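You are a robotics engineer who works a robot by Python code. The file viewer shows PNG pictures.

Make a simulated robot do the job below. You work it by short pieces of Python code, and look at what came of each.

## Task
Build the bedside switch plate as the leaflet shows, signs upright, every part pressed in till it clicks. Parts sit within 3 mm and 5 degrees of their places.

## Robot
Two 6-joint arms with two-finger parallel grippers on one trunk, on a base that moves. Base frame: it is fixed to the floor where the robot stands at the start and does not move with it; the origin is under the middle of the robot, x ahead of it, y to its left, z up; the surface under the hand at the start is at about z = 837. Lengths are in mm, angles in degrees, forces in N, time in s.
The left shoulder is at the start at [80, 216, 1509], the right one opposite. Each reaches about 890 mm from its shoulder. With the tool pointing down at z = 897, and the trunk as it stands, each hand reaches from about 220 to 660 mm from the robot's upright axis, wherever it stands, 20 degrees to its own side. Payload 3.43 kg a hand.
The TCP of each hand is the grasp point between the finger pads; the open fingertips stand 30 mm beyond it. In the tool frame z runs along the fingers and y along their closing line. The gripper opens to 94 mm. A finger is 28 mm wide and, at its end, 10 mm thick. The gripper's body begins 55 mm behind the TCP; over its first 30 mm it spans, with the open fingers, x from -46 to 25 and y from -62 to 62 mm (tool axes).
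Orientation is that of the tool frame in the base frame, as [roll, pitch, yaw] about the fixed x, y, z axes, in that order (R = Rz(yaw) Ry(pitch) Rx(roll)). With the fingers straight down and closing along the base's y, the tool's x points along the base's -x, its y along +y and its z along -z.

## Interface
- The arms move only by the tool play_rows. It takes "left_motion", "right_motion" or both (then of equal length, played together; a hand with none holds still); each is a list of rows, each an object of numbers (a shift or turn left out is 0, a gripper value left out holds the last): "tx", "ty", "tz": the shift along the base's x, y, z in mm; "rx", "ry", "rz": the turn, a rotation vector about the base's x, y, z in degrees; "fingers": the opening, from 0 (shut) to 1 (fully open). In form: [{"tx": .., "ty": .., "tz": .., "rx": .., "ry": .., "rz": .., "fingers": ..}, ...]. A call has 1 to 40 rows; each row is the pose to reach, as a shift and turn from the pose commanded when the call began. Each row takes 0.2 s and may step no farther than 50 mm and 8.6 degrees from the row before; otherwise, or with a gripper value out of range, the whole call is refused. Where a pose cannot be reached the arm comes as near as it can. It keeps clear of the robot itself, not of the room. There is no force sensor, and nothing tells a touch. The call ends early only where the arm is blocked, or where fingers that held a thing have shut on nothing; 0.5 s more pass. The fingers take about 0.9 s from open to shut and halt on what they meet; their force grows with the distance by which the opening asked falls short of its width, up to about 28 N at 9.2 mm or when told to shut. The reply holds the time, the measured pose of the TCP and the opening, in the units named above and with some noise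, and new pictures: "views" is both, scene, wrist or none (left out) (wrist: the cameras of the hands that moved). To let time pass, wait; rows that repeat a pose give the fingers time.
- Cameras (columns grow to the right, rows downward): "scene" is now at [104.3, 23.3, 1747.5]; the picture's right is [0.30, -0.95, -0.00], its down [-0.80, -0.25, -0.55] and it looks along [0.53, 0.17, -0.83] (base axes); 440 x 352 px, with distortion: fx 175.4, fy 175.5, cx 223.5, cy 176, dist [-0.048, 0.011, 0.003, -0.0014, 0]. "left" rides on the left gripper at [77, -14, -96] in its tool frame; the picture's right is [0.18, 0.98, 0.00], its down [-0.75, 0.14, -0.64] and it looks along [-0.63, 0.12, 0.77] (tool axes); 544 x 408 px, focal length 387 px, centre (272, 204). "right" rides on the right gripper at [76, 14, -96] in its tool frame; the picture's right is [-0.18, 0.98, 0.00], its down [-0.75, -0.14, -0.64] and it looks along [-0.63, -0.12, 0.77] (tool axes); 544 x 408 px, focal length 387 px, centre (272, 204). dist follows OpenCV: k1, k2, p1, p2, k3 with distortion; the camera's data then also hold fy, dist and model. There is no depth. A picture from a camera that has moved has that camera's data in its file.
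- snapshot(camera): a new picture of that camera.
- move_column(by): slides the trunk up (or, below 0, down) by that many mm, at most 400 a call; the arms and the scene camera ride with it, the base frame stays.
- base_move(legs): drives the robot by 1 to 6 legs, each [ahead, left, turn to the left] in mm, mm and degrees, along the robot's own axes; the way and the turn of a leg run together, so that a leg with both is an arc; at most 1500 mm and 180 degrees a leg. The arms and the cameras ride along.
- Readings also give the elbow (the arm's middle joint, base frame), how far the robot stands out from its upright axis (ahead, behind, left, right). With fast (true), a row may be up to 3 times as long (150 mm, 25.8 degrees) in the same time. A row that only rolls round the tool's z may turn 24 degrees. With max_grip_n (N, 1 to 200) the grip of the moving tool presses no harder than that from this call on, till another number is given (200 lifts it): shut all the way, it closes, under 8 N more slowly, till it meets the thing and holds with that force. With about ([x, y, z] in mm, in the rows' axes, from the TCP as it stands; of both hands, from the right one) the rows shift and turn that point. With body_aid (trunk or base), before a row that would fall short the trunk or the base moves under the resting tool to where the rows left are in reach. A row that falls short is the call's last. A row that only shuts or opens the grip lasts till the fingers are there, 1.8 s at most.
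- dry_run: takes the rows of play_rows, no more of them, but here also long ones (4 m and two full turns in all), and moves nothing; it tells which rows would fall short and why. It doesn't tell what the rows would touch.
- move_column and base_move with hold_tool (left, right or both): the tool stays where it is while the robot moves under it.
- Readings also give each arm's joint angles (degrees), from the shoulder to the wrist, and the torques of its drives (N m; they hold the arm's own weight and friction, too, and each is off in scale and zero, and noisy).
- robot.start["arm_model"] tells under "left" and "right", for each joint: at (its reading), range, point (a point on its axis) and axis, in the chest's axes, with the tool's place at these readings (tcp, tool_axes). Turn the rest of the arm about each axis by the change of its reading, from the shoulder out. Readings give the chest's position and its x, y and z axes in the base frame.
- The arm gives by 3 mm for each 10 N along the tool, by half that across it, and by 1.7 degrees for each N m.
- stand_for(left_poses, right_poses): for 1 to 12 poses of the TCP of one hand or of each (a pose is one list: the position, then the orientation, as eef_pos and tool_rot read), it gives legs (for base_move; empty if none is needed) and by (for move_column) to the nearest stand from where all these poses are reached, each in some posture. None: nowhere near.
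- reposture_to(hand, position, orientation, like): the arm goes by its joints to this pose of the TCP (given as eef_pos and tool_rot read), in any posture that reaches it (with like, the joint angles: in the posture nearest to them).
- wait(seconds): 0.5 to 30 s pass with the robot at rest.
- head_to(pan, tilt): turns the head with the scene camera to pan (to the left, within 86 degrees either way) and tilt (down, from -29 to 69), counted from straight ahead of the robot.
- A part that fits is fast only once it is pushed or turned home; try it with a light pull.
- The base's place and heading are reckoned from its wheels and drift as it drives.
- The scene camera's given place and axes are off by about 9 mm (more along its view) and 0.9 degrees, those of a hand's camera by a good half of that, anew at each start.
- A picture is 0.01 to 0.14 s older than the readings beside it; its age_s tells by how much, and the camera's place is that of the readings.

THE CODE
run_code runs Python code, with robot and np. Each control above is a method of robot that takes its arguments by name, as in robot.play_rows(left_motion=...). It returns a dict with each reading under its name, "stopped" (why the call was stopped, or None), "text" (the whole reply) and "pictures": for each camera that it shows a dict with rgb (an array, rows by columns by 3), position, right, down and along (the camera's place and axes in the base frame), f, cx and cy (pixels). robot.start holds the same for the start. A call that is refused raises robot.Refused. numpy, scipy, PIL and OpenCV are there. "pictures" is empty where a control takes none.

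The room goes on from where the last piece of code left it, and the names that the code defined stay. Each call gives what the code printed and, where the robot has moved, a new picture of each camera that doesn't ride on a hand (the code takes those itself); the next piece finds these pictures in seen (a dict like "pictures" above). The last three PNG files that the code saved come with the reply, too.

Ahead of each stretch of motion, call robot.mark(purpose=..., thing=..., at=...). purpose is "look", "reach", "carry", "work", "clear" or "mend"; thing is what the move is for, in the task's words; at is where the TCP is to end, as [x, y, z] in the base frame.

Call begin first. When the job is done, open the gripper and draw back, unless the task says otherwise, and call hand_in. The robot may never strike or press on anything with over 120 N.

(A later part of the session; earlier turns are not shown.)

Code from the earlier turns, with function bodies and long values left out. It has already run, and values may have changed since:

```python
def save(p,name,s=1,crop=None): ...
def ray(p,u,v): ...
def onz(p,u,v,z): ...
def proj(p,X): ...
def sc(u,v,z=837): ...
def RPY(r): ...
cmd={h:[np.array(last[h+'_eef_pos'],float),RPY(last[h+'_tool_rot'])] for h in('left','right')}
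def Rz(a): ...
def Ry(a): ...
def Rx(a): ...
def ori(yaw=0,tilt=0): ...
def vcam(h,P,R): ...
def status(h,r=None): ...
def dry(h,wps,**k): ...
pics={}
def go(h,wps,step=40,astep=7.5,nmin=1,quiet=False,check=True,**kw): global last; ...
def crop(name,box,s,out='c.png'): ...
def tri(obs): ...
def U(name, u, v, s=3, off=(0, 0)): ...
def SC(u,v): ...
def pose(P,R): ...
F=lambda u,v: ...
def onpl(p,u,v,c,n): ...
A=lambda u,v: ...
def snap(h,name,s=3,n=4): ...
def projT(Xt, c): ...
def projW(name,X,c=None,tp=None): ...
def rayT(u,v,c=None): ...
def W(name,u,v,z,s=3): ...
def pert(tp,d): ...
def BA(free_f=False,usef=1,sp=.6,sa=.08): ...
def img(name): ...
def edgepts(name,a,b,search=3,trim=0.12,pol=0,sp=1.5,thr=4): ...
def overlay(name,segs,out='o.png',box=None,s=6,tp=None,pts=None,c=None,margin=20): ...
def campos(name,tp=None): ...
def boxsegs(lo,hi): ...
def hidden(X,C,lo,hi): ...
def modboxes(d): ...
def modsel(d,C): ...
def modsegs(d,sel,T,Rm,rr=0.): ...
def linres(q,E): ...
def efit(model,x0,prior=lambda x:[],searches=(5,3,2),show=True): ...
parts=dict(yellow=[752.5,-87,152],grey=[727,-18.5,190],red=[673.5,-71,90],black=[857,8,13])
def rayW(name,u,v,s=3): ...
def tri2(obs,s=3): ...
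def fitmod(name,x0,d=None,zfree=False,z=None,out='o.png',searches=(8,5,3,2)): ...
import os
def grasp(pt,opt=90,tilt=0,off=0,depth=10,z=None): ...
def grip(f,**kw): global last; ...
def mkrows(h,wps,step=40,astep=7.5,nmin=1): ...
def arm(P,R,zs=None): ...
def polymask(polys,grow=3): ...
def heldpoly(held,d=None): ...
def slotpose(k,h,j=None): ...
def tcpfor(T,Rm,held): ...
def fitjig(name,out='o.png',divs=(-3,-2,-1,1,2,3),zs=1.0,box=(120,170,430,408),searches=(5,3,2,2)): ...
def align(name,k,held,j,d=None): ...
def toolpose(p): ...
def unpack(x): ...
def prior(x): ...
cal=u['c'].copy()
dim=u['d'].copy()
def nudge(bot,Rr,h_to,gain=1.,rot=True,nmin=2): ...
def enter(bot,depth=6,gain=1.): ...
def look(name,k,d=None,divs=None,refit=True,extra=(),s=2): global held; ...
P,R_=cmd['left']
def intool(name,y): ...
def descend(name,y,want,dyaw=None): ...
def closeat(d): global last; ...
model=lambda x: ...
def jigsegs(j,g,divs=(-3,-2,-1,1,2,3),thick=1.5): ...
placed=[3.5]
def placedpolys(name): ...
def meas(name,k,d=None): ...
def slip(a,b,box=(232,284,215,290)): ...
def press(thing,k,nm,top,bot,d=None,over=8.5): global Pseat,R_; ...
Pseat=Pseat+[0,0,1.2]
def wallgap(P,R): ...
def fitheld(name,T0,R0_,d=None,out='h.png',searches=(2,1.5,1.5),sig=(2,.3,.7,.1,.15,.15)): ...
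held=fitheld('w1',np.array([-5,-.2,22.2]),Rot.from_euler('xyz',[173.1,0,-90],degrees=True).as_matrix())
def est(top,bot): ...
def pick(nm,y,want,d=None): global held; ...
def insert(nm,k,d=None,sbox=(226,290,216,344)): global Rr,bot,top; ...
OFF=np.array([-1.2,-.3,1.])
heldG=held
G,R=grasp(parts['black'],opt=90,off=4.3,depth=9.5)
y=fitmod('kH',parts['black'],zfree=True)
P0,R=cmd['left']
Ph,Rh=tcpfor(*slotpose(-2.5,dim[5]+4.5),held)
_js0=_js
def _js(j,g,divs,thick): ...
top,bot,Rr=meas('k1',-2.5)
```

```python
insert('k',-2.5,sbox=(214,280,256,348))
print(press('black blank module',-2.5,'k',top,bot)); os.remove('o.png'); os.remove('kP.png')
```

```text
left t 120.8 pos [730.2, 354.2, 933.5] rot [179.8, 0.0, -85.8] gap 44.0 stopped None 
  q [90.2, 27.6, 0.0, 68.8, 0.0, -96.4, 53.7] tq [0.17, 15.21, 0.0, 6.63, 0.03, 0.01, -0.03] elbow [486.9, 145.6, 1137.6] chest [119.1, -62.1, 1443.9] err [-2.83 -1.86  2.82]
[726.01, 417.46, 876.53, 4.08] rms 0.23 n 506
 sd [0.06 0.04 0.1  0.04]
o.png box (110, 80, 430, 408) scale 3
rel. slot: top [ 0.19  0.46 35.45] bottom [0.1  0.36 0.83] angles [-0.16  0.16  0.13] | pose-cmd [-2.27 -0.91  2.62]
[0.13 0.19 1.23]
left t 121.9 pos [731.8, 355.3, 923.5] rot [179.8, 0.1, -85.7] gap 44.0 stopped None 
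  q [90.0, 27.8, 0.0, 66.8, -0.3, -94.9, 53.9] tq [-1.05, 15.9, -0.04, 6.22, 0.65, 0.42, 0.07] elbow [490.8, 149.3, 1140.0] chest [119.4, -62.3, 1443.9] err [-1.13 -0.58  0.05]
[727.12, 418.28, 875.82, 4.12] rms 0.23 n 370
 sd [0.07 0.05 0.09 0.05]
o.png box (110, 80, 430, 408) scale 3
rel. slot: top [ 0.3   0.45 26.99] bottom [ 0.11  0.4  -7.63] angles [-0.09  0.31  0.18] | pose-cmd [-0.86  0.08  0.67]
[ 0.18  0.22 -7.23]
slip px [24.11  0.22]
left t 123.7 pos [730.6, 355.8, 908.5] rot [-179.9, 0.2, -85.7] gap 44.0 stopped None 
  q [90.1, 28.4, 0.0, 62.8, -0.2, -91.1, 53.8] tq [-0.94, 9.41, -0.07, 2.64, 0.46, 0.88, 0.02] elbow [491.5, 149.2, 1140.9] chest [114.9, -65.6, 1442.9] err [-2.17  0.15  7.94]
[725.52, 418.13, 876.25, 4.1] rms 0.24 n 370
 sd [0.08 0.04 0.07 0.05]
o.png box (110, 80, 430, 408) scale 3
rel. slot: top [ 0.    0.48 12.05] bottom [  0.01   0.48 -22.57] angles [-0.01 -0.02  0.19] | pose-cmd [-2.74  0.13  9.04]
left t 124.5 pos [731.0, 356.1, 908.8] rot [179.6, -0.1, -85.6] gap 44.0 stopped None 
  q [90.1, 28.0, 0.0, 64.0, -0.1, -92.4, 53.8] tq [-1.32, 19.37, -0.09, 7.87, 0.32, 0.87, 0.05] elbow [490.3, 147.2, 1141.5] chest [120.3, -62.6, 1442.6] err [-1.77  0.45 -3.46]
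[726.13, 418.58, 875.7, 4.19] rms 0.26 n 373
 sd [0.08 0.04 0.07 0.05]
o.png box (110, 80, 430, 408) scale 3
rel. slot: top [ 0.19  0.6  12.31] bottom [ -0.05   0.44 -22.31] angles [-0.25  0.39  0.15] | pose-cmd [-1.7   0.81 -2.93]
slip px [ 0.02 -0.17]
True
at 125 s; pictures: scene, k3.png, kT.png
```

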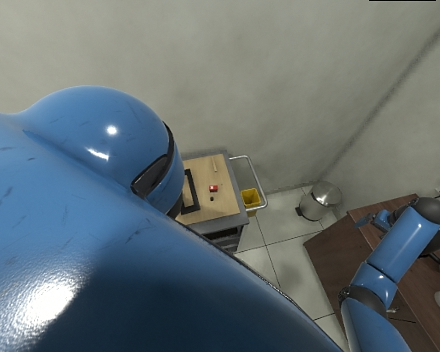

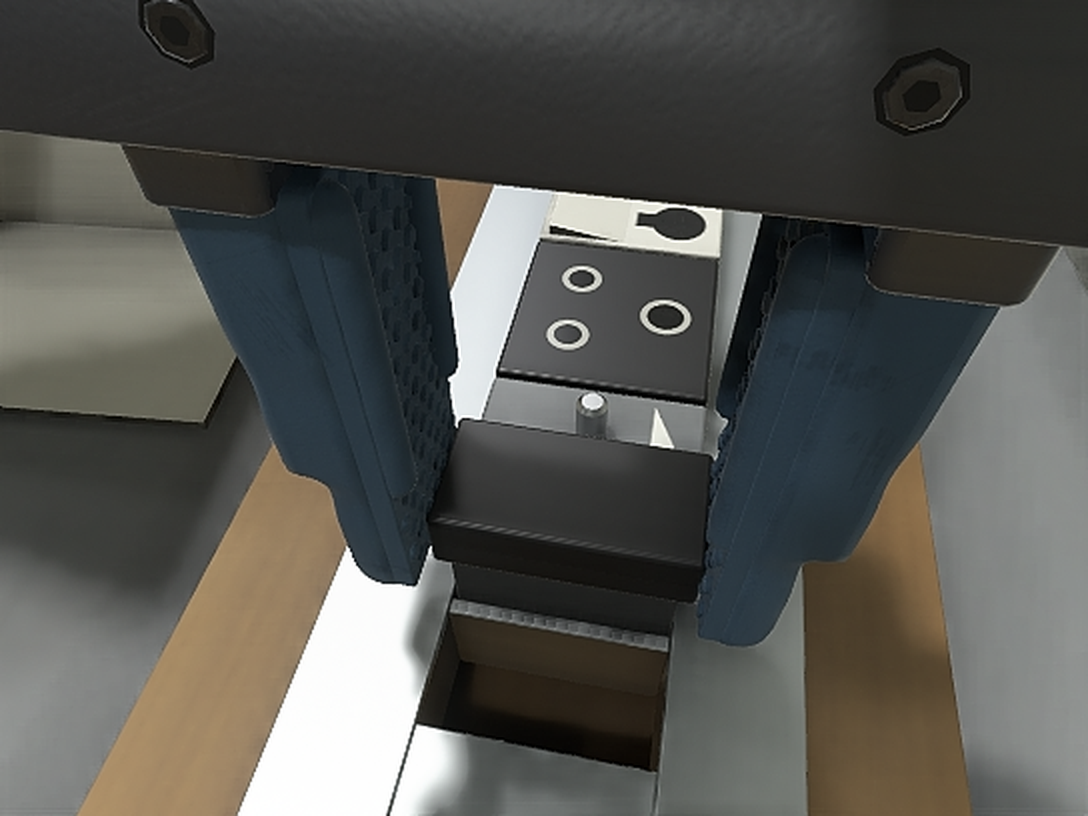

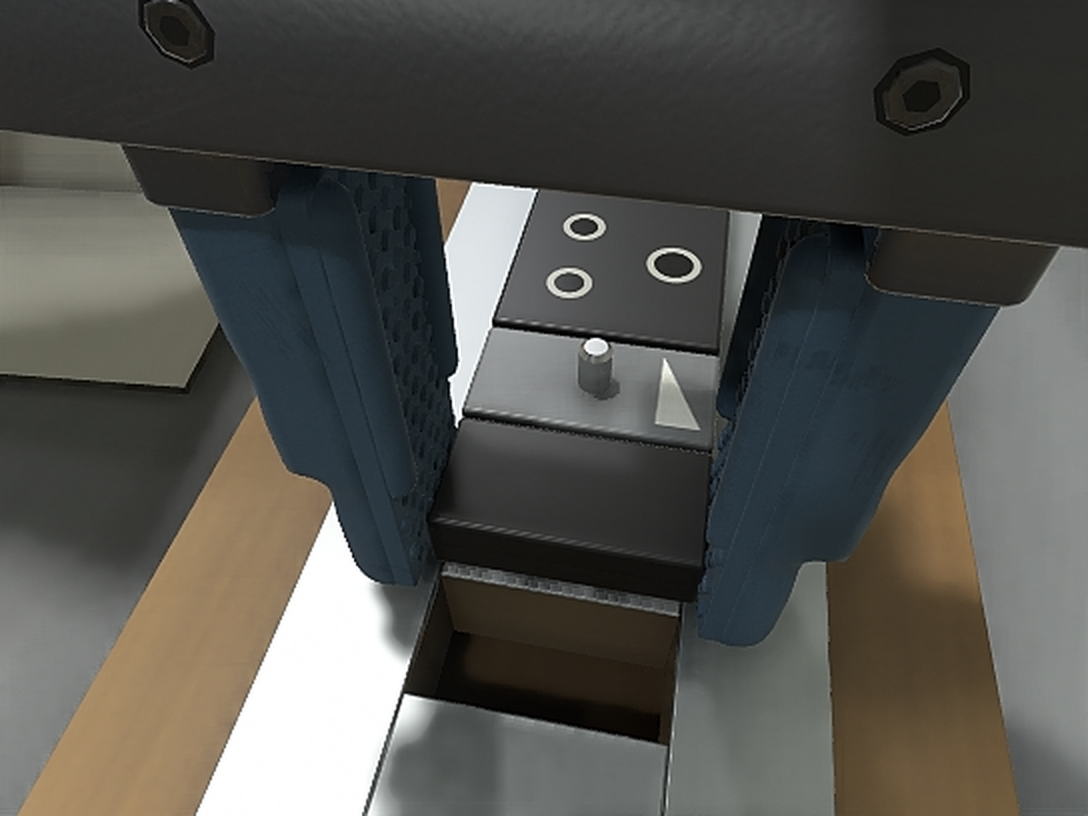

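```python
placed.append(-2.5)
robot.mark(purpose='clear',thing='black blank module',at=list(Pseat+[-5,-30,42]))
grip(58/94)
G,R=grasp(parts['red'],opt=-90,off=-4.5,depth=9.5)
go('left',[(Pseat+[0,0,22],R_),(Pseat+[-5,-30,42],R_)],step=25,quiet=True)
robot.mark(purpose='reach',thing='red switch module',at=list(G))
go('left',[([680,80,970],ori(4,0))],step=42,astep=8.2)
snap('left','fA',3)
go('left',[(G+[0,30,42],R),(G+[0,0,22]-OFF,R)],step=42,astep=8.2)
p=snap('left','rH',2)
y=fitmod('rH',parts['red'],zfree=True); intool('rH',y)
```

```text
left t 125.3 pos [731.8, 355.6, 912.9] rot [-179.9, 0.3, -85.7] gap 57.9 stopped None 
  q [90.1, 27.8, 0.0, 64.8, -0.2, -92.2, 53.8] tq [0.18, 15.21, -0.2, 6.58, 0.02, 0.07, -0.03] elbow [491.6, 144.9, 1141.5] chest [119.7, -63.4, 1442.8] err [-0.97 -0.05  0.64]
left t 129.1 pos [678.5, 79.8, 972.8] rot [179.7, -0.2, -175.9] gap 57.9 stopped None 
  q [60.0, 1.2, 0.0, 112.8, -0.2, -114.2, -6.4] tq [0.32, 8.41, -0.01, 5.98, 0.04, -0.08, 0.07] elbow [376.0, 23.9, 1081.6] chest [119.9, -63.2, 1442.8] err [-1.5 -0.2  2.8]
left t 130.6 pos [677.2, -68.0, 925.6] rot [179.8, 0.0, -179.6] gap 57.9 stopped None 
  q [35.5, 0.0, 0.0, 105.7, -0.2, -105.7, 14.4] tq [0.3, 7.19, -0.06, 6.66, 0.07, 0.07, -0.03] elbow [371.8, 8.2, 1082.7] chest [119.8, -63.3, 1442.8] err [-2.03 -0.18  0.56]
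[673.99, -68.55, 90.25, 883.38] rms 0.26 n 402
o.png box (192, 240, 366, 384) scale 6
in tool [ 3.93  0.23 42.74] [-179.97   -0.23   90.13]
at 131 s; pictures: scene, fA.png, rH.png, o.png
```

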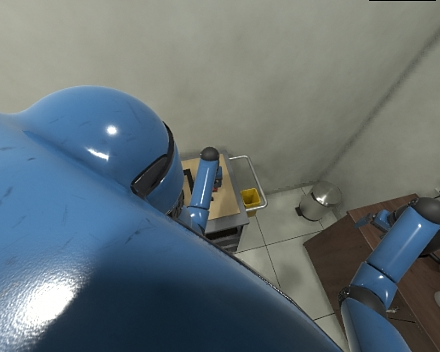

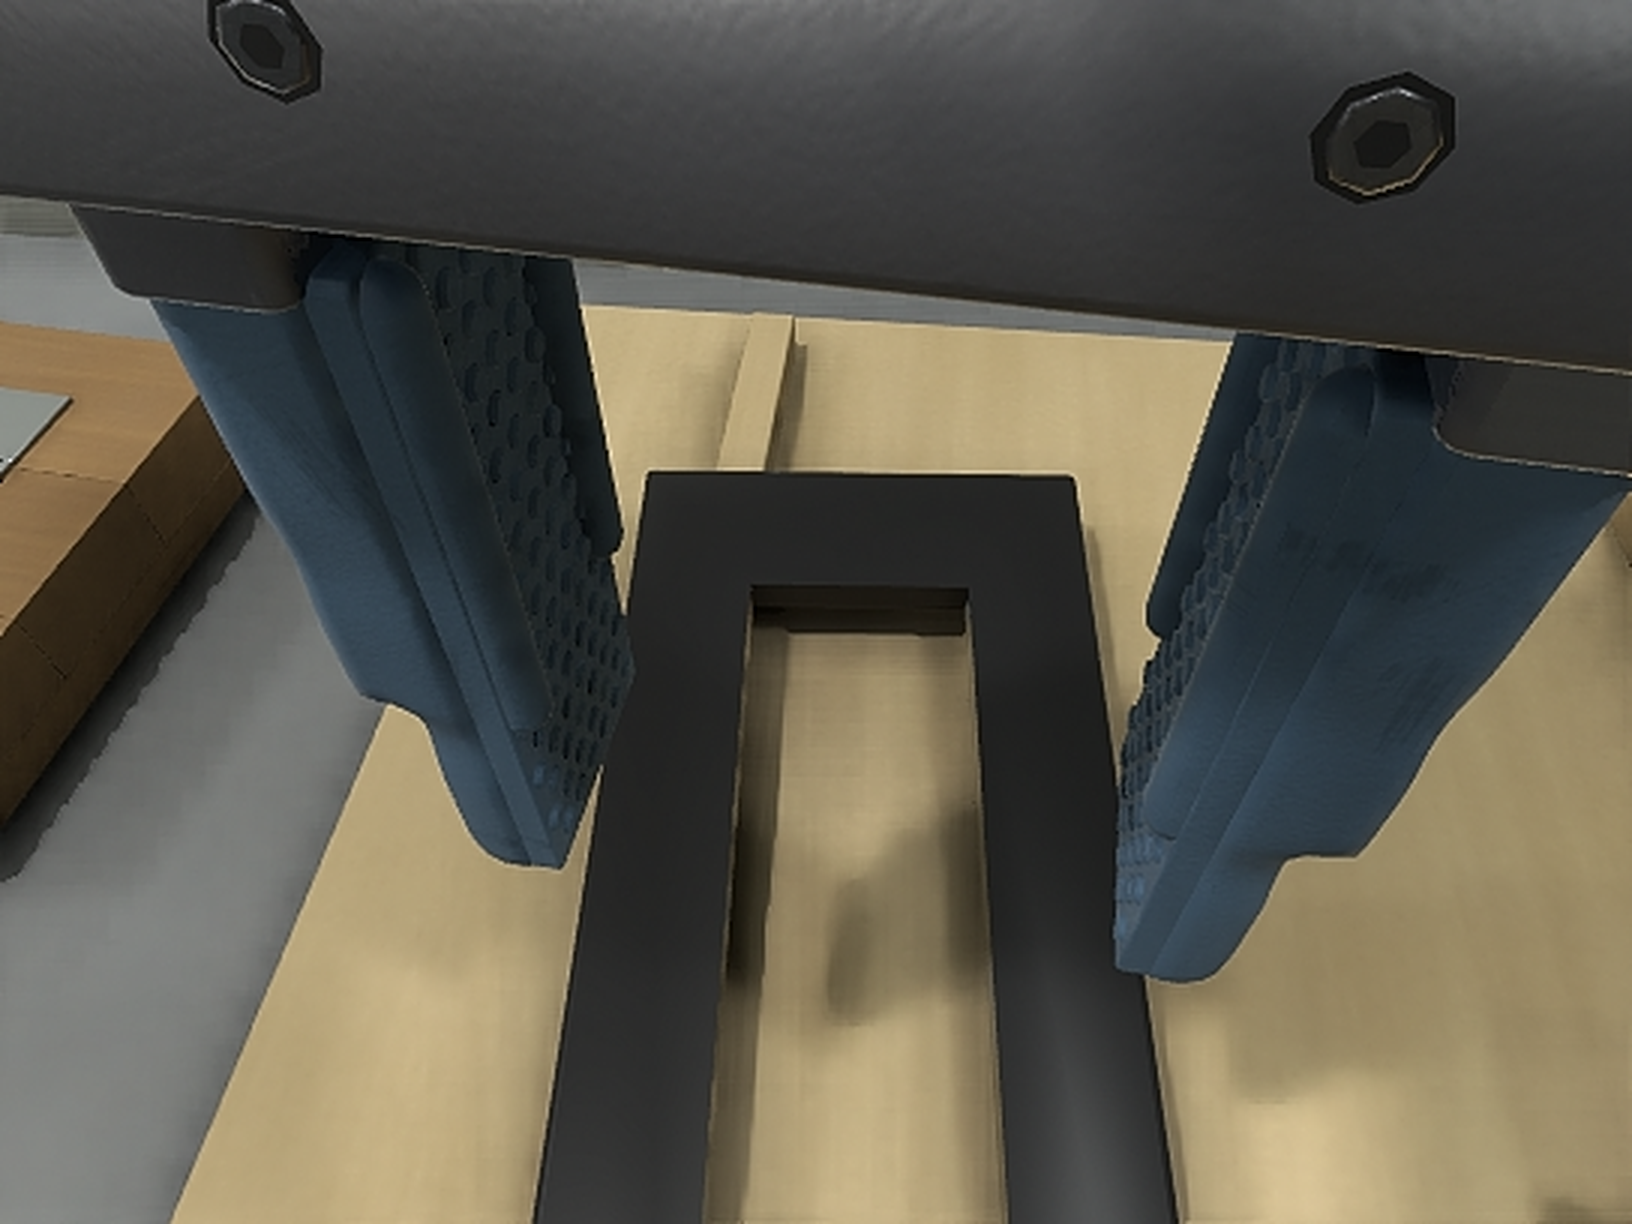

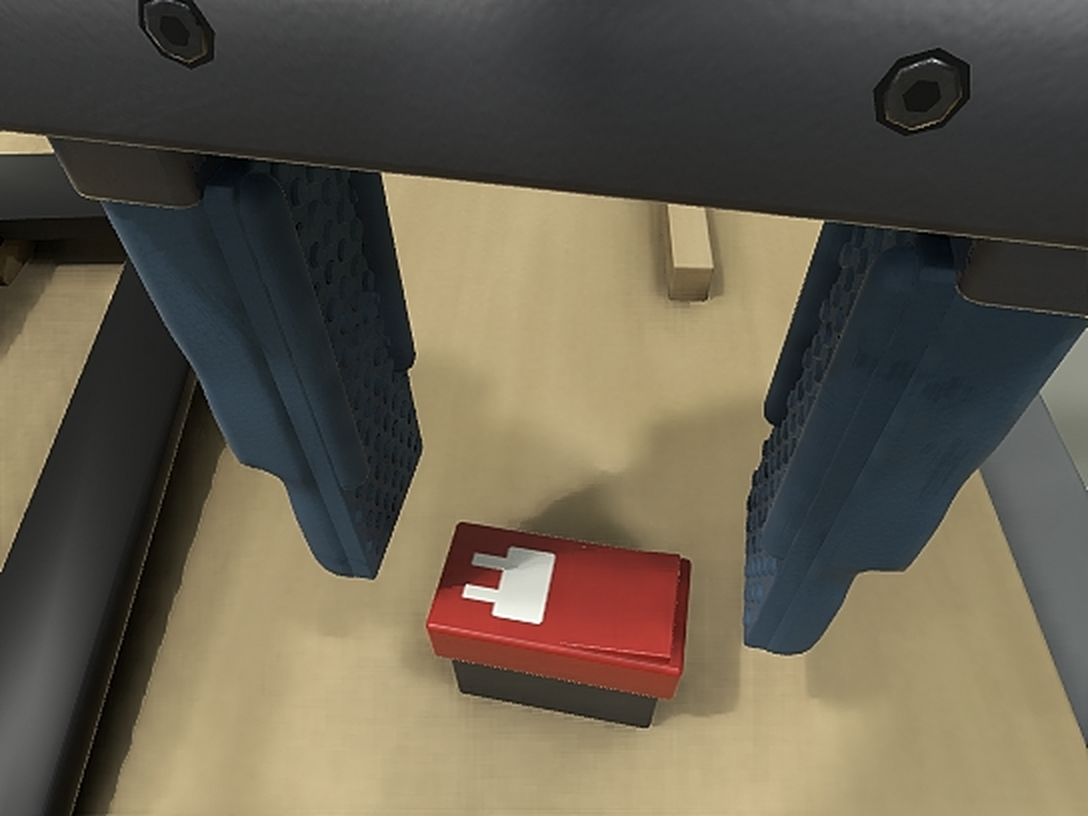

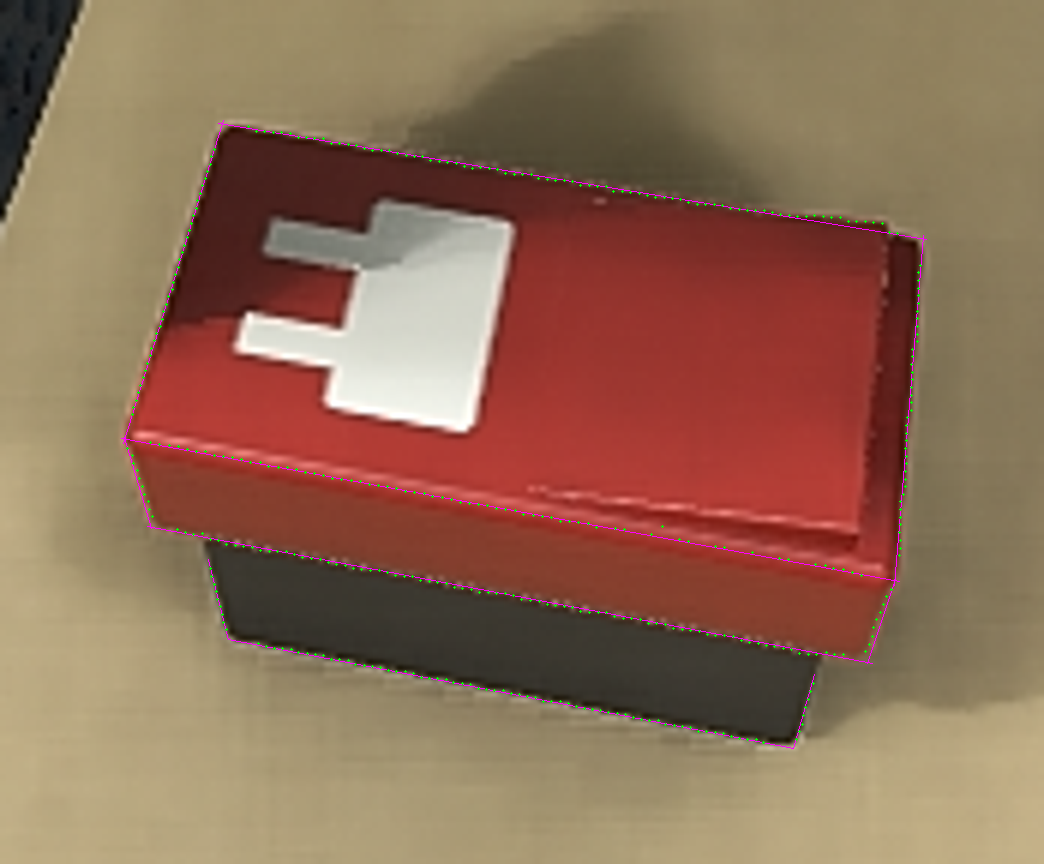

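```python
pick('r',y,np.array([4.6,0,20.5]))
P0,R=cmd['left']; jig=np.array([725.9,417.7,876.1,4.05])
Ph,Rh=tcpfor(*slotpose(-3.5,dim[5]+4.5),held); print(Ph,Rh.as_euler('xyz',degrees=True),arm(Ph-[0,0,35],Rh))
robot.mark(purpose='carry',thing='red switch module',at=list(Ph-[0,0,26]))
OFF=np.array([-1.2,-.6,2.])
go('left',[(P0+[0,0,25],R),(P0+[3,25,52],R),(Ph+[0,-40,15],Rh),(Ph-OFF+[0,-.3,0],Rh)],step=38,astep=8.3)
p=snap('left','r1',2)
# wood block edges as further references
def woodsegs(j,w):
    T=np.array(j[:3]);Rm=Rz(j[3]).as_matrix();a,b,z=w[0]/2,w[1]/2,w[2];out=[]
    for A_,B_ in[((-a,-b,z),(-a,b,z)),((a,-b,z),(a,b,z)),((-a,b,z),(a,b,z)),((-a,-b,z),(a,-b,z))]:
        A_=np.array(A_);B_=np.array(B_);n=int(round(np.linalg.norm(B_-A_)/36))
        out+=[(T+Rm@(A_+(B_-A_)*i/n),T+Rm@(A_+(B_-A_)*(i+1)/n),0) for i in range(n)]
    return out
SIDE=1; JJ={n:fitjig(n,zs=2) for n in('jB','jC2','jE','jH')}
for n,uv in[('jB',(900,545)),('jB',(1300,1050)),('jH',(900,492))]: print(Rz(JJ[n][3]).inv().apply(W(n,*uv,JJ[n][2]-1)-JJ[n][:3]))
os.remove('o.png')
```

```text
in tool [ 3.93  0.23 42.74] [-179.97   -0.23   90.13]
left t 131.4 pos [677.1, -68.5, 903.0] rot [179.9, -0.1, -179.6] gap 57.9 stopped None 
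  q [35.6, -0.4, 0.0, 102.0, -0.1, -101.7, 14.3] tq [-0.28, 7.33, -0.11, 6.74, -0.02, 0.02, 0.04] elbow [370.5, 8.6, 1080.3] chest [119.8, -63.2, 1442.8] err [-2.8  -0.91  0.2 ]
[673.44, -68.47, 90.19, 883.78] rms 0.26 n 417
o.png box (184, 205, 377, 365) scale 6
in tool [ 4.2  -0.28 20.08] [179.95  -0.1   90.17]
left t 132.7 pos [677.1, -68.2, 904.4] rot [179.8, -0.1, -179.6] gap 44.0 stopped None 
  q [35.7, -0.5, 0.0, 102.1, -0.2, -101.7, 14.2] tq [0.04, 7.71, 0.01, 6.37, -0.05, -0.03, 0.01] elbow [367.9, 7.4, 1080.1] chest [119.8, -63.4, 1442.8] err [-2.8  -0.61  1.6 ]
[0.07, 0.03, -0.25, -0.0, -0.09, 0.03] rms 0.21 n 249
h.png box (189, 205, 377, 365) scale 6
held [ 4.27 -0.17 19.83] [179.88   0.    90.03]
[732.14 332.   935.04] [-180.     -0.12   94.08] {'D': 609, 'wrist': np.float64(91.8), 'dirn': np.float64(38.5), 'clear': 142}
left t 136.3 pos [735.6, 333.3, 934.1] rot [-179.9, 0.0, 94.1] gap 44.0 stopped None 
  q [87.9, 25.7, 0.0, 72.2, 0.0, -97.9, -124.2] tq [-0.45, 15.31, -0.08, 6.44, -0.12, -0.09, 0.03] elbow [483.3, 132.3, 1134.2] chest [119.8, -63.4, 1442.8] err [2.26 1.   1.06]
[726.34, 417.69, 876.37, 4.06] rms 0.18 n 429
 sd [0.05 0.08 0.12 0.1 ]
o.png box (120, 170, 430, 408) scale 5
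[725.65, 417.33, 877.82, 4.02] rms 0.23 n 393
 sd [0.07 0.04 0.06 0.07]
o.png box (120, 170, 430, 408) scale 5
[725.78, 417.56, 876.24, 4.03] rms 0.23 n 379
 sd [0.11 0.04 0.09 0.1 ]
o.png box (120, 170, 430, 408) scale 5
[725.28, 416.62, 876.23, 4.01] rms 0.27 n 542
 sd [0.08 0.02 0.03 0.07]
o.png box (120, 170, 430, 408) scale 5
[ -5.59 147.55  -1.  ]
[69.11 40.67 -1.  ]
[ -3.19 148.46  -1.  ]
at 136 s; pictures: scene, h.png, r1.png
```

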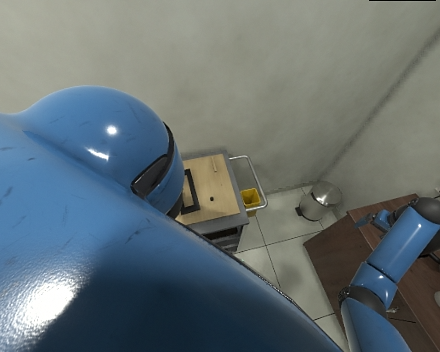

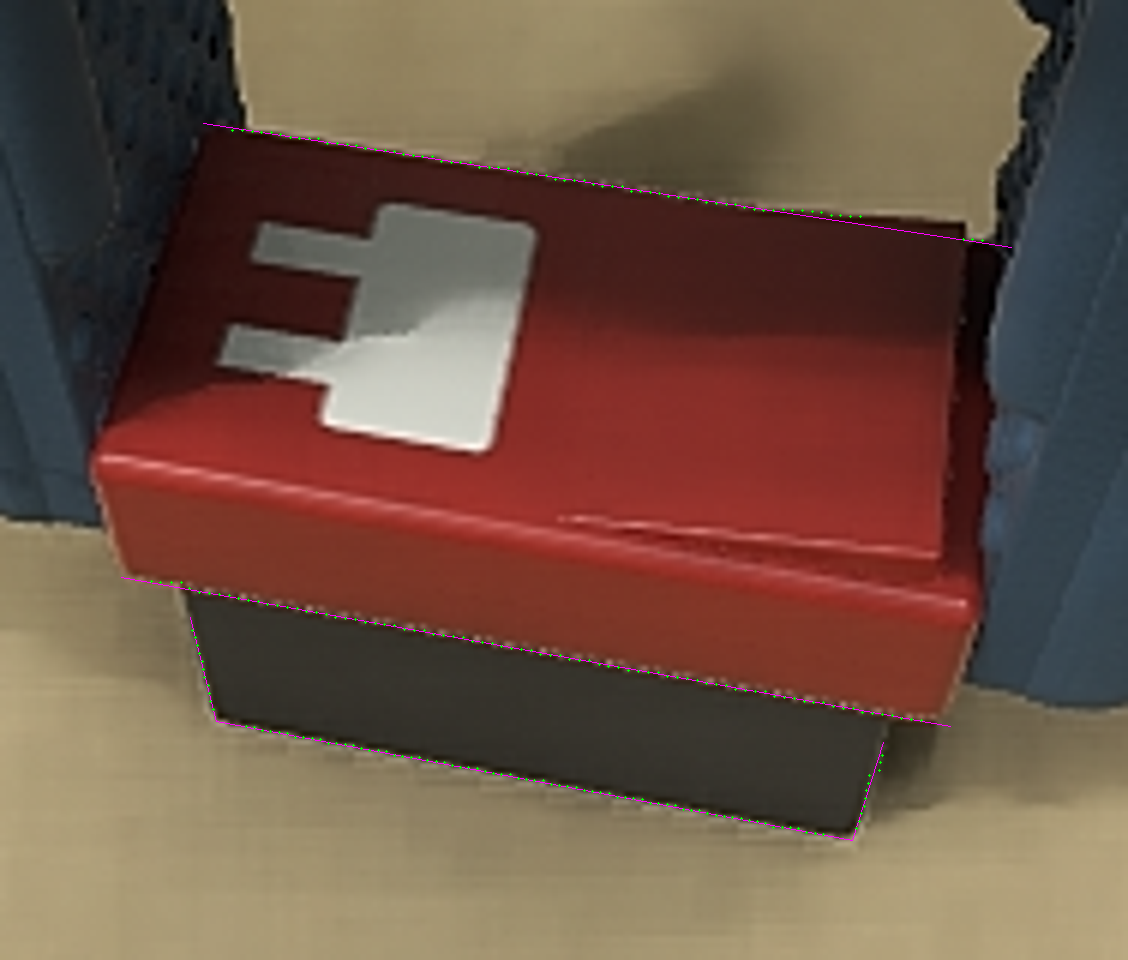

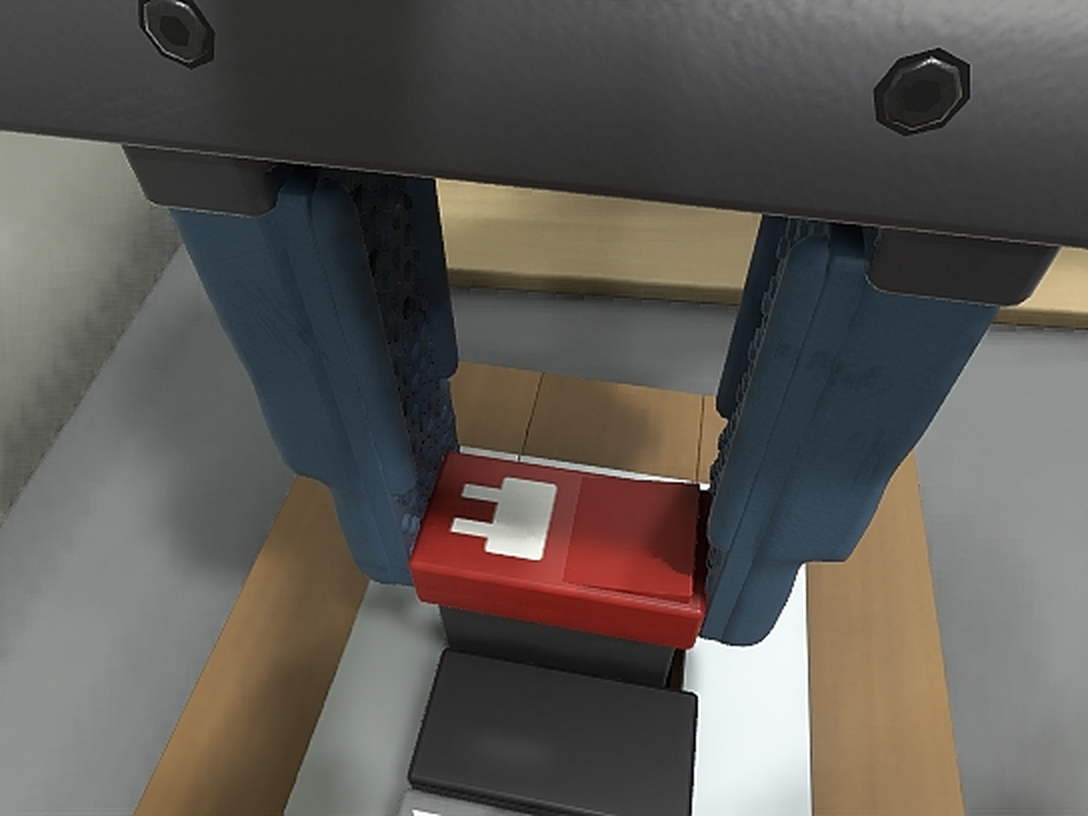

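```python
SIDE=-1
for n in('s1','s2'): JJ[n]=fitjig(n,divs=[-3,-2,-1],zs=2)
TPw={n:toolpose(pics[n]) for n in JJ}
sw=efit(lambda x:[(n,TPw[n],cal,woodsegs(JJ[n],x)) for n in JJ],[138.5,295.5,-1],searches=(4,2)); WOOD=sw.x
_jsg=jigsegs
def jigsegs(j,g,divs=(-3,-2,-1,1,2,3),thick=1.5): return _jsg(j,g,divs,thick)+woodsegs(j,WOOD)
top,bot,Rr=meas('r1',-3.5); print(est(top,bot))
```

```text
[725.34, 417.89, 876.31, 4.06] rms 0.19 n 473
 sd [0.04 0.12 0.11 0.04]
o.png box (120, 170, 430, 408) scale 5
[725.7, 417.76, 875.53, 4.0] rms 0.2 n 502
 sd [0.03 0.12 0.1  0.04]
o.png box (120, 170, 430, 408) scale 5
[139.2, 299.49, -2.01] rms 0.22 n 1717
[725.68, 418.21, 876.51, 3.95] rms 0.19 n 487
 sd [0.09 0.1  0.06 0.07]
o.png box (110, 80, 430, 408) scale 3
rel. slot: top [ 3.13  0.05 38.94] bottom [ 3.05 -0.05  4.32] angles [-0.16  0.13  0.16] | pose-cmd [1.61 0.53 2.25]
[3.08 0.18 4.72]
at 136 s; pictures: o.png
```

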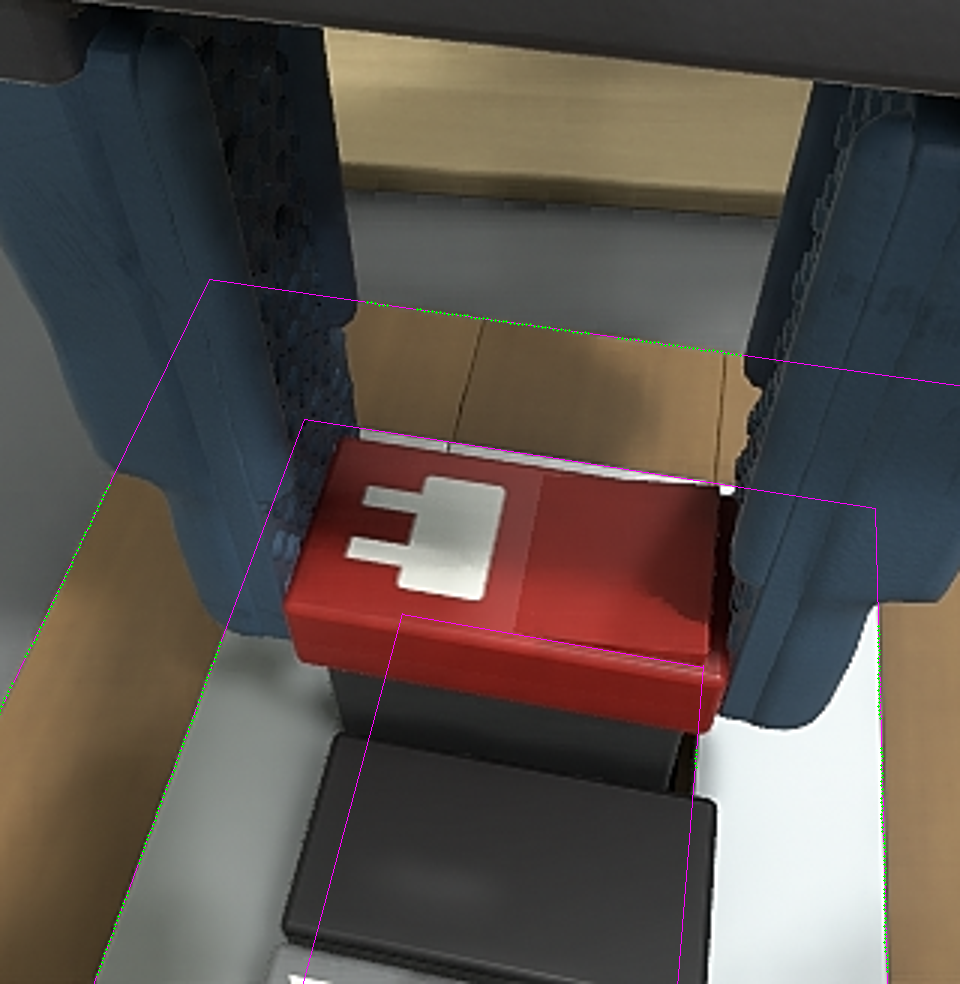

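```python
insert('r',-3.5,sbox=(232,284,214,290))
print(press('red switch module',-3.5,'r',top,bot)); os.remove('o.png'); os.remove('rP.png'); os.remove('r3.png')
crop('sH',(115,270,195,350),12,'c.png'); crop('gC',(265,205,310,260),18,'c2.png')
```

```text
left t 137.0 pos [730.5, 331.3, 930.8] rot [-179.9, 0.0, 94.1] gap 44.0 stopped None 
  q [88.2, 25.0, 0.0, 72.8, 0.0, -97.8, -124.4] tq [-0.51, 14.99, 0.05, 6.68, -0.13, 0.04, 0.06] elbow [480.2, 133.1, 1131.3] chest [119.7, -63.4, 1442.8] err [-0.24 -0.66 -0.12]
[725.1, 418.32, 876.34, 4.01] rms 0.2 n 553
 sd [0.09 0.07 0.06 0.06]
o.png box (110, 80, 430, 408) scale 3
rel. slot: top [-1.51 -0.52 36.01] bottom [-1.56 -0.61  1.4 ] angles [-0.15  0.08  0.11] | pose-cmd [-0.91  0.09  1.27]
[-1.55 -0.38  1.8 ]
Traceback (most recent call last):
  File "code66", line 2, in <module>
    insert('r',-3.5,sbox=(232,284,214,290))
    ~~~~~~^^^^^^^^^^^^^^^^^^^^^^^^^^^^^^^^^
  File "code56", line 6, in insert
    assert np.abs(e[:2]).max()<1.5
           ^^^^^^^^^^^^^^^^^^^^^^^
AssertionError
at 137 s; pictures: scene, o.png
```

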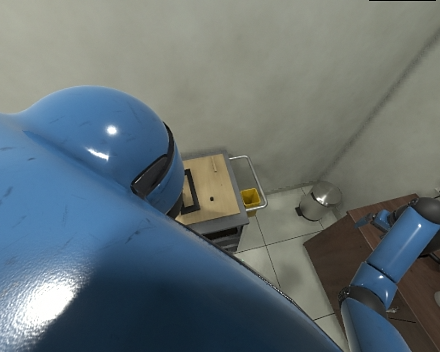

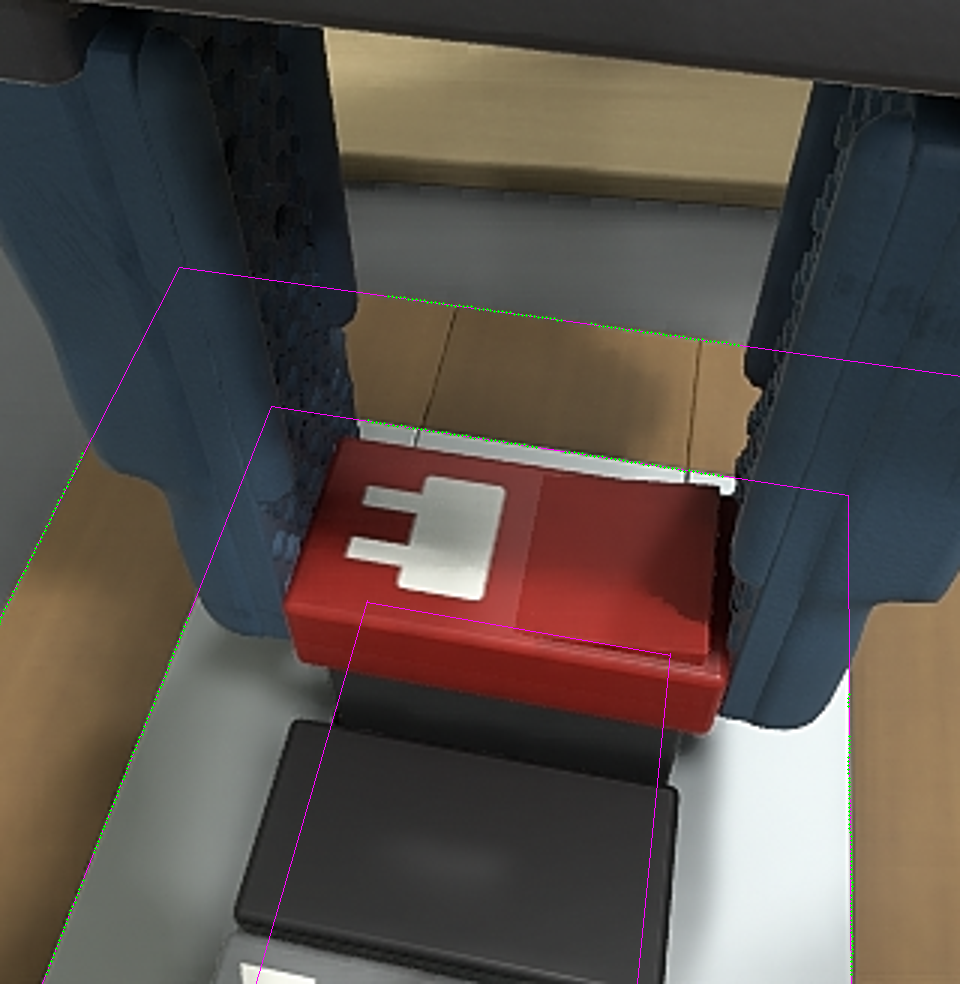

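```python
snap('left','r2b',1); os.remove('r2b.png'); top,bot,Rr=meas('r2b',-3.5); e=est(top,bot); print(e)
enter(e,gain=.85,depth=5)
snap('left','r3',2); top,bot,Rr=meas('r3',-3.5); print(est(top,bot)); slip('r1','r3',(232,284,214,290))
assert bot[2]<-3.5
print(press('red switch module',-3.5,'r',top,bot)); os.remove('o.png'); os.remove('rP.png'); os.remove('r3.png')
crop('sH',(115,270,195,350),12,'c.png'); crop('gC',(265,205,310,260),18,'c2.png')
```

```text
[725.11, 418.32, 876.34, 4.0] rms 0.2 n 553
 sd [0.09 0.07 0.06 0.06]
o.png box (110, 80, 430, 408) scale 3
rel. slot: top [-1.51 -0.52 36.02] bottom [-1.56 -0.61  1.4 ] angles [-0.15  0.08  0.11] | pose-cmd [-0.91  0.09  1.27]
[-1.54 -0.38  1.8 ]
left t 138.2 pos [730.9, 332.5, 924.8] rot [179.9, 0.0, 94.1] gap 44.0 stopped None 
  q [88.2, 25.0, 0.0, 71.6, 0.1, -96.6, -124.5] tq [0.17, 13.95, -0.05, 6.29, -0.38, -0.25, 0.04] elbow [480.2, 133.1, 1131.3] chest [120.3, -61.9, 1443.8] err [-1.13  0.13  0.68]
[725.58, 418.33, 875.48, 3.98] rms 0.19 n 583
 sd [0.08 0.07 0.05 0.06]
o.png box (110, 80, 430, 408) scale 3
rel. slot: top [-0.59  0.11 29.83] bottom [-0.52  0.02 -4.79] angles [-0.14 -0.1   0.15] | pose-cmd [-0.94  0.36  1.03]
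[-0.55  0.25 -4.39]
slip px [ 0.01 -0.03]
left t 140.1 pos [732.4, 332.1, 909.4] rot [179.7, -0.2, 94.2] gap 44.0 stopped None 
  q [88.0, 25.4, 0.0, 67.4, -0.1, -92.6, -124.3] tq [-0.01, 6.48, 0.01, 1.89, 0.12, -0.2, -0.04] elbow [484.0, 133.5, 1132.2] chest [116.6, -65.4, 1444.1] err [-0.19 -0.06 11.01]
[726.06, 418.67, 876.41, 4.04] rms 0.2 n 636
 sd [0.07 0.06 0.04 0.05]
o.png box (110, 80, 430, 408) scale 3
rel. slot: top [-0.19 -0.31 12.26] bottom [ -0.02  -0.25 -22.36] angles [ 0.09 -0.28  0.12] | pose-cmd [-0.57  0.45 10.1 ]
left t 141.0 pos [732.6, 332.3, 909.6] rot [-180.0, 0.1, 94.1] gap 44.0 stopped None 
  q [88.1, 25.0, 0.0, 68.6, 0.1, -93.6, -124.4] tq [-0.3, 17.02, -0.09, 7.72, -0.11, -0.3, 0.02] elbow [480.0, 134.1, 1131.0] chest [121.6, -61.2, 1441.4] err [ 0.01  0.14 -0.49]
[725.98, 417.5, 876.63, 4.02] rms 0.21 n 636
 sd [0.07 0.06 0.04 0.05]
o.png box (110, 80, 430, 408) scale 3
rel. slot: top [-0.06 -0.18 12.38] bottom [ -0.09  -0.31 -22.24] angles [-0.21  0.04  0.09] | pose-cmd [-0.45 -0.48 -1.24]
slip px [ 0.06 -0.11]
True
at 141 s; pictures: scene, rT.png, c.png, c2.png
```

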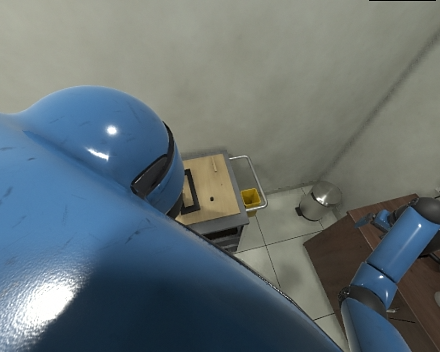

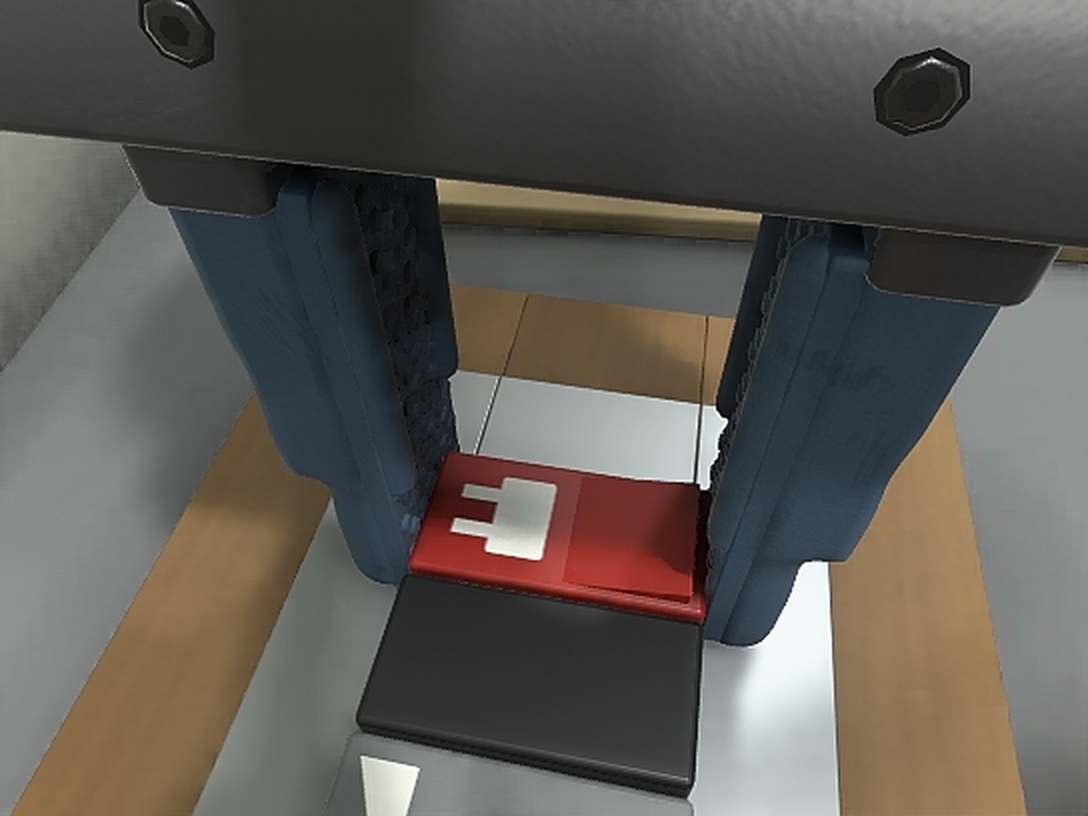

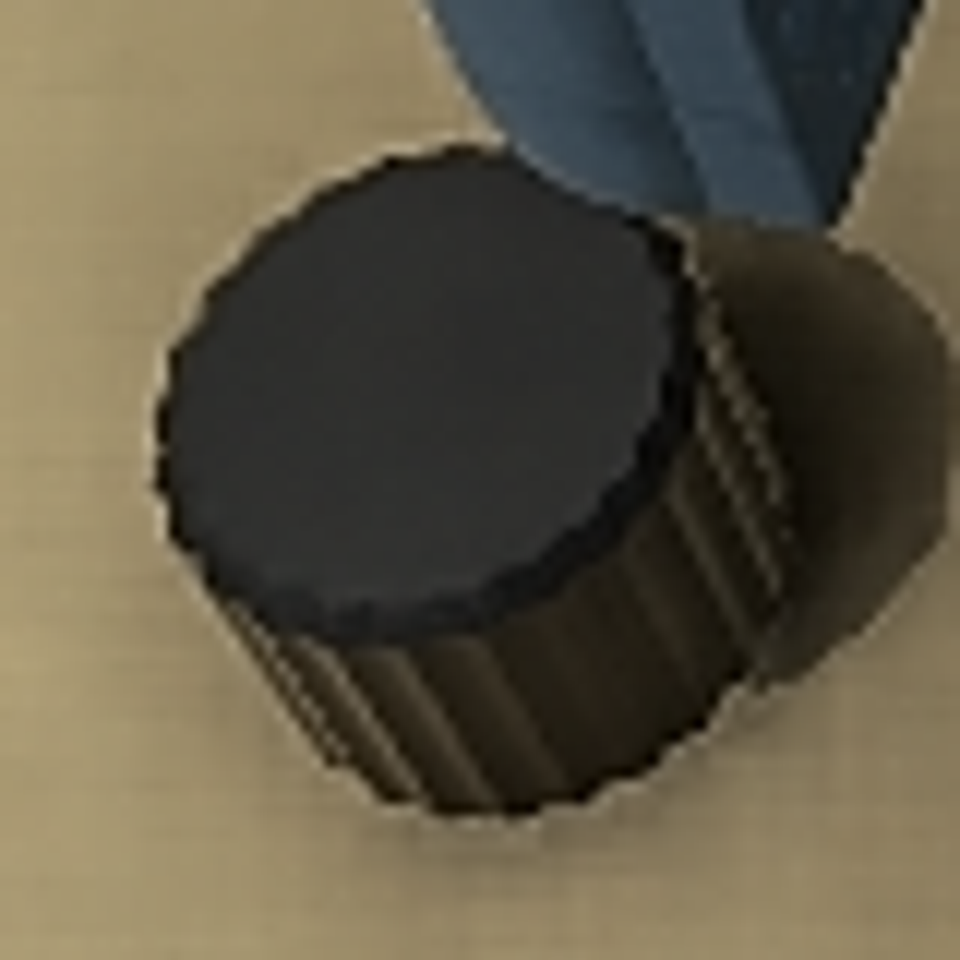

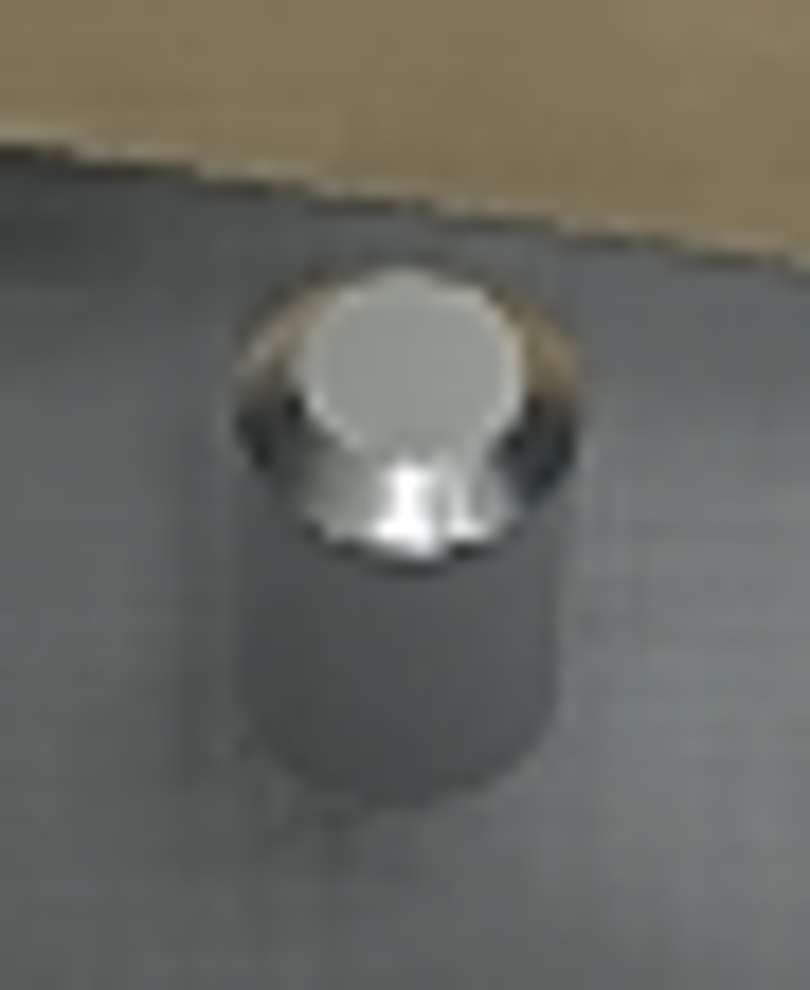

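```python
placed.append(-3.5)
def cylsegs(T,Rm,r,h,C,n=20,cham=.6,a0=None):
    c=Rm.T@(C-T); a0=np.arctan2(c[1],c[0]); b=np.arccos(r/np.hypot(*c[:2])); out=[]
    def arc(a1,a2,z,m):
        A_=np.linspace(a1,a2,m+1); rr=r/(1-(A_[1]-A_[0])**2/12); X=[T+Rm@[rr*np.cos(a),rr*np.sin(a),z] for a in A_]; return [(p,q,0) for p,q in zip(X[:-1],X[1:])]
    out+=arc(a0-b,a0+b,-h,n//2)+arc(a0+b,a0+2*np.pi-b,-cham,n//2)
    for a in(a0-b,a0+b): out.append((T+Rm@[r*np.cos(a),r*np.sin(a),-cham],T+Rm@[r*np.cos(a),r*np.sin(a),-h],0))
    return out
nn=['sH','pC','gH']; TPk={n:toolpose(pics[n]) for n in nn}; CP={n:campos(n) for n in nn}
print(W('sH',115+425/12,270+380/12,866,1),W('pC',1470,1136,866))
model=lambda x:[(n,pert(TPk[n],np.r_[x[4+3*i:7+3*i],0,0,0]),cal,cylsegs(np.r_[x[:2],848.8+x[3]],np.eye(3),x[2],x[3],CP[n])) for i,n in enumerate(nn)]
sk=efit(model,np.r_[623.8,-56.5,9.7,17,np.zeros(9)],lambda x:x[4:]/.5,searches=(5,3,2)); print(sk.sd[:4])
M=model(sk.x); overlay('sH',M[0][3],'o.png',tp=M[0][1],pts=sk.E[0],s=10)
# shaft in the dimmer's frame
def inG(u,v,z):
    o,d=rayT(265+u/18,205+v/18); o=heldG[1].T@(o-heldG[0]); d=heldG[1].T@d; return o+d*(z-o[2])/d[2]
print('base',inG(243,680,0),inG(558,690,0),inG(400,808,0)); print('top',[inG(412,368,z) for z in(8,9,10)],inG(300,368,9),inG(525,368,9))
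```

```text
[620.66 -58.5  866.  ] [624.13 -56.64 866.  ]
[621.07, -57.74, 9.23, 15.4, -0.34, 0.36, -0.17, -0.05, -0.53, 0.07, 0.39, 0.17, -0.18] rms 0.28 n 233
[0.32 0.31 0.07 0.32]
o.png box (107, 262, 200, 358) scale 10
base [-2.81 -0.78  0.  ] [2.86 0.07 0.  ] [ 0.45 -2.97 -0.  ]
top [array([-0.17,  0.85,  8.  ]), array([-0.08,  0.12,  9.  ]), array([ 0.02, -0.62, 10.  ])] [-1.97 -0.24  9.  ] [1.84 0.48 9.  ]
at 141 s; pictures: o.png
```

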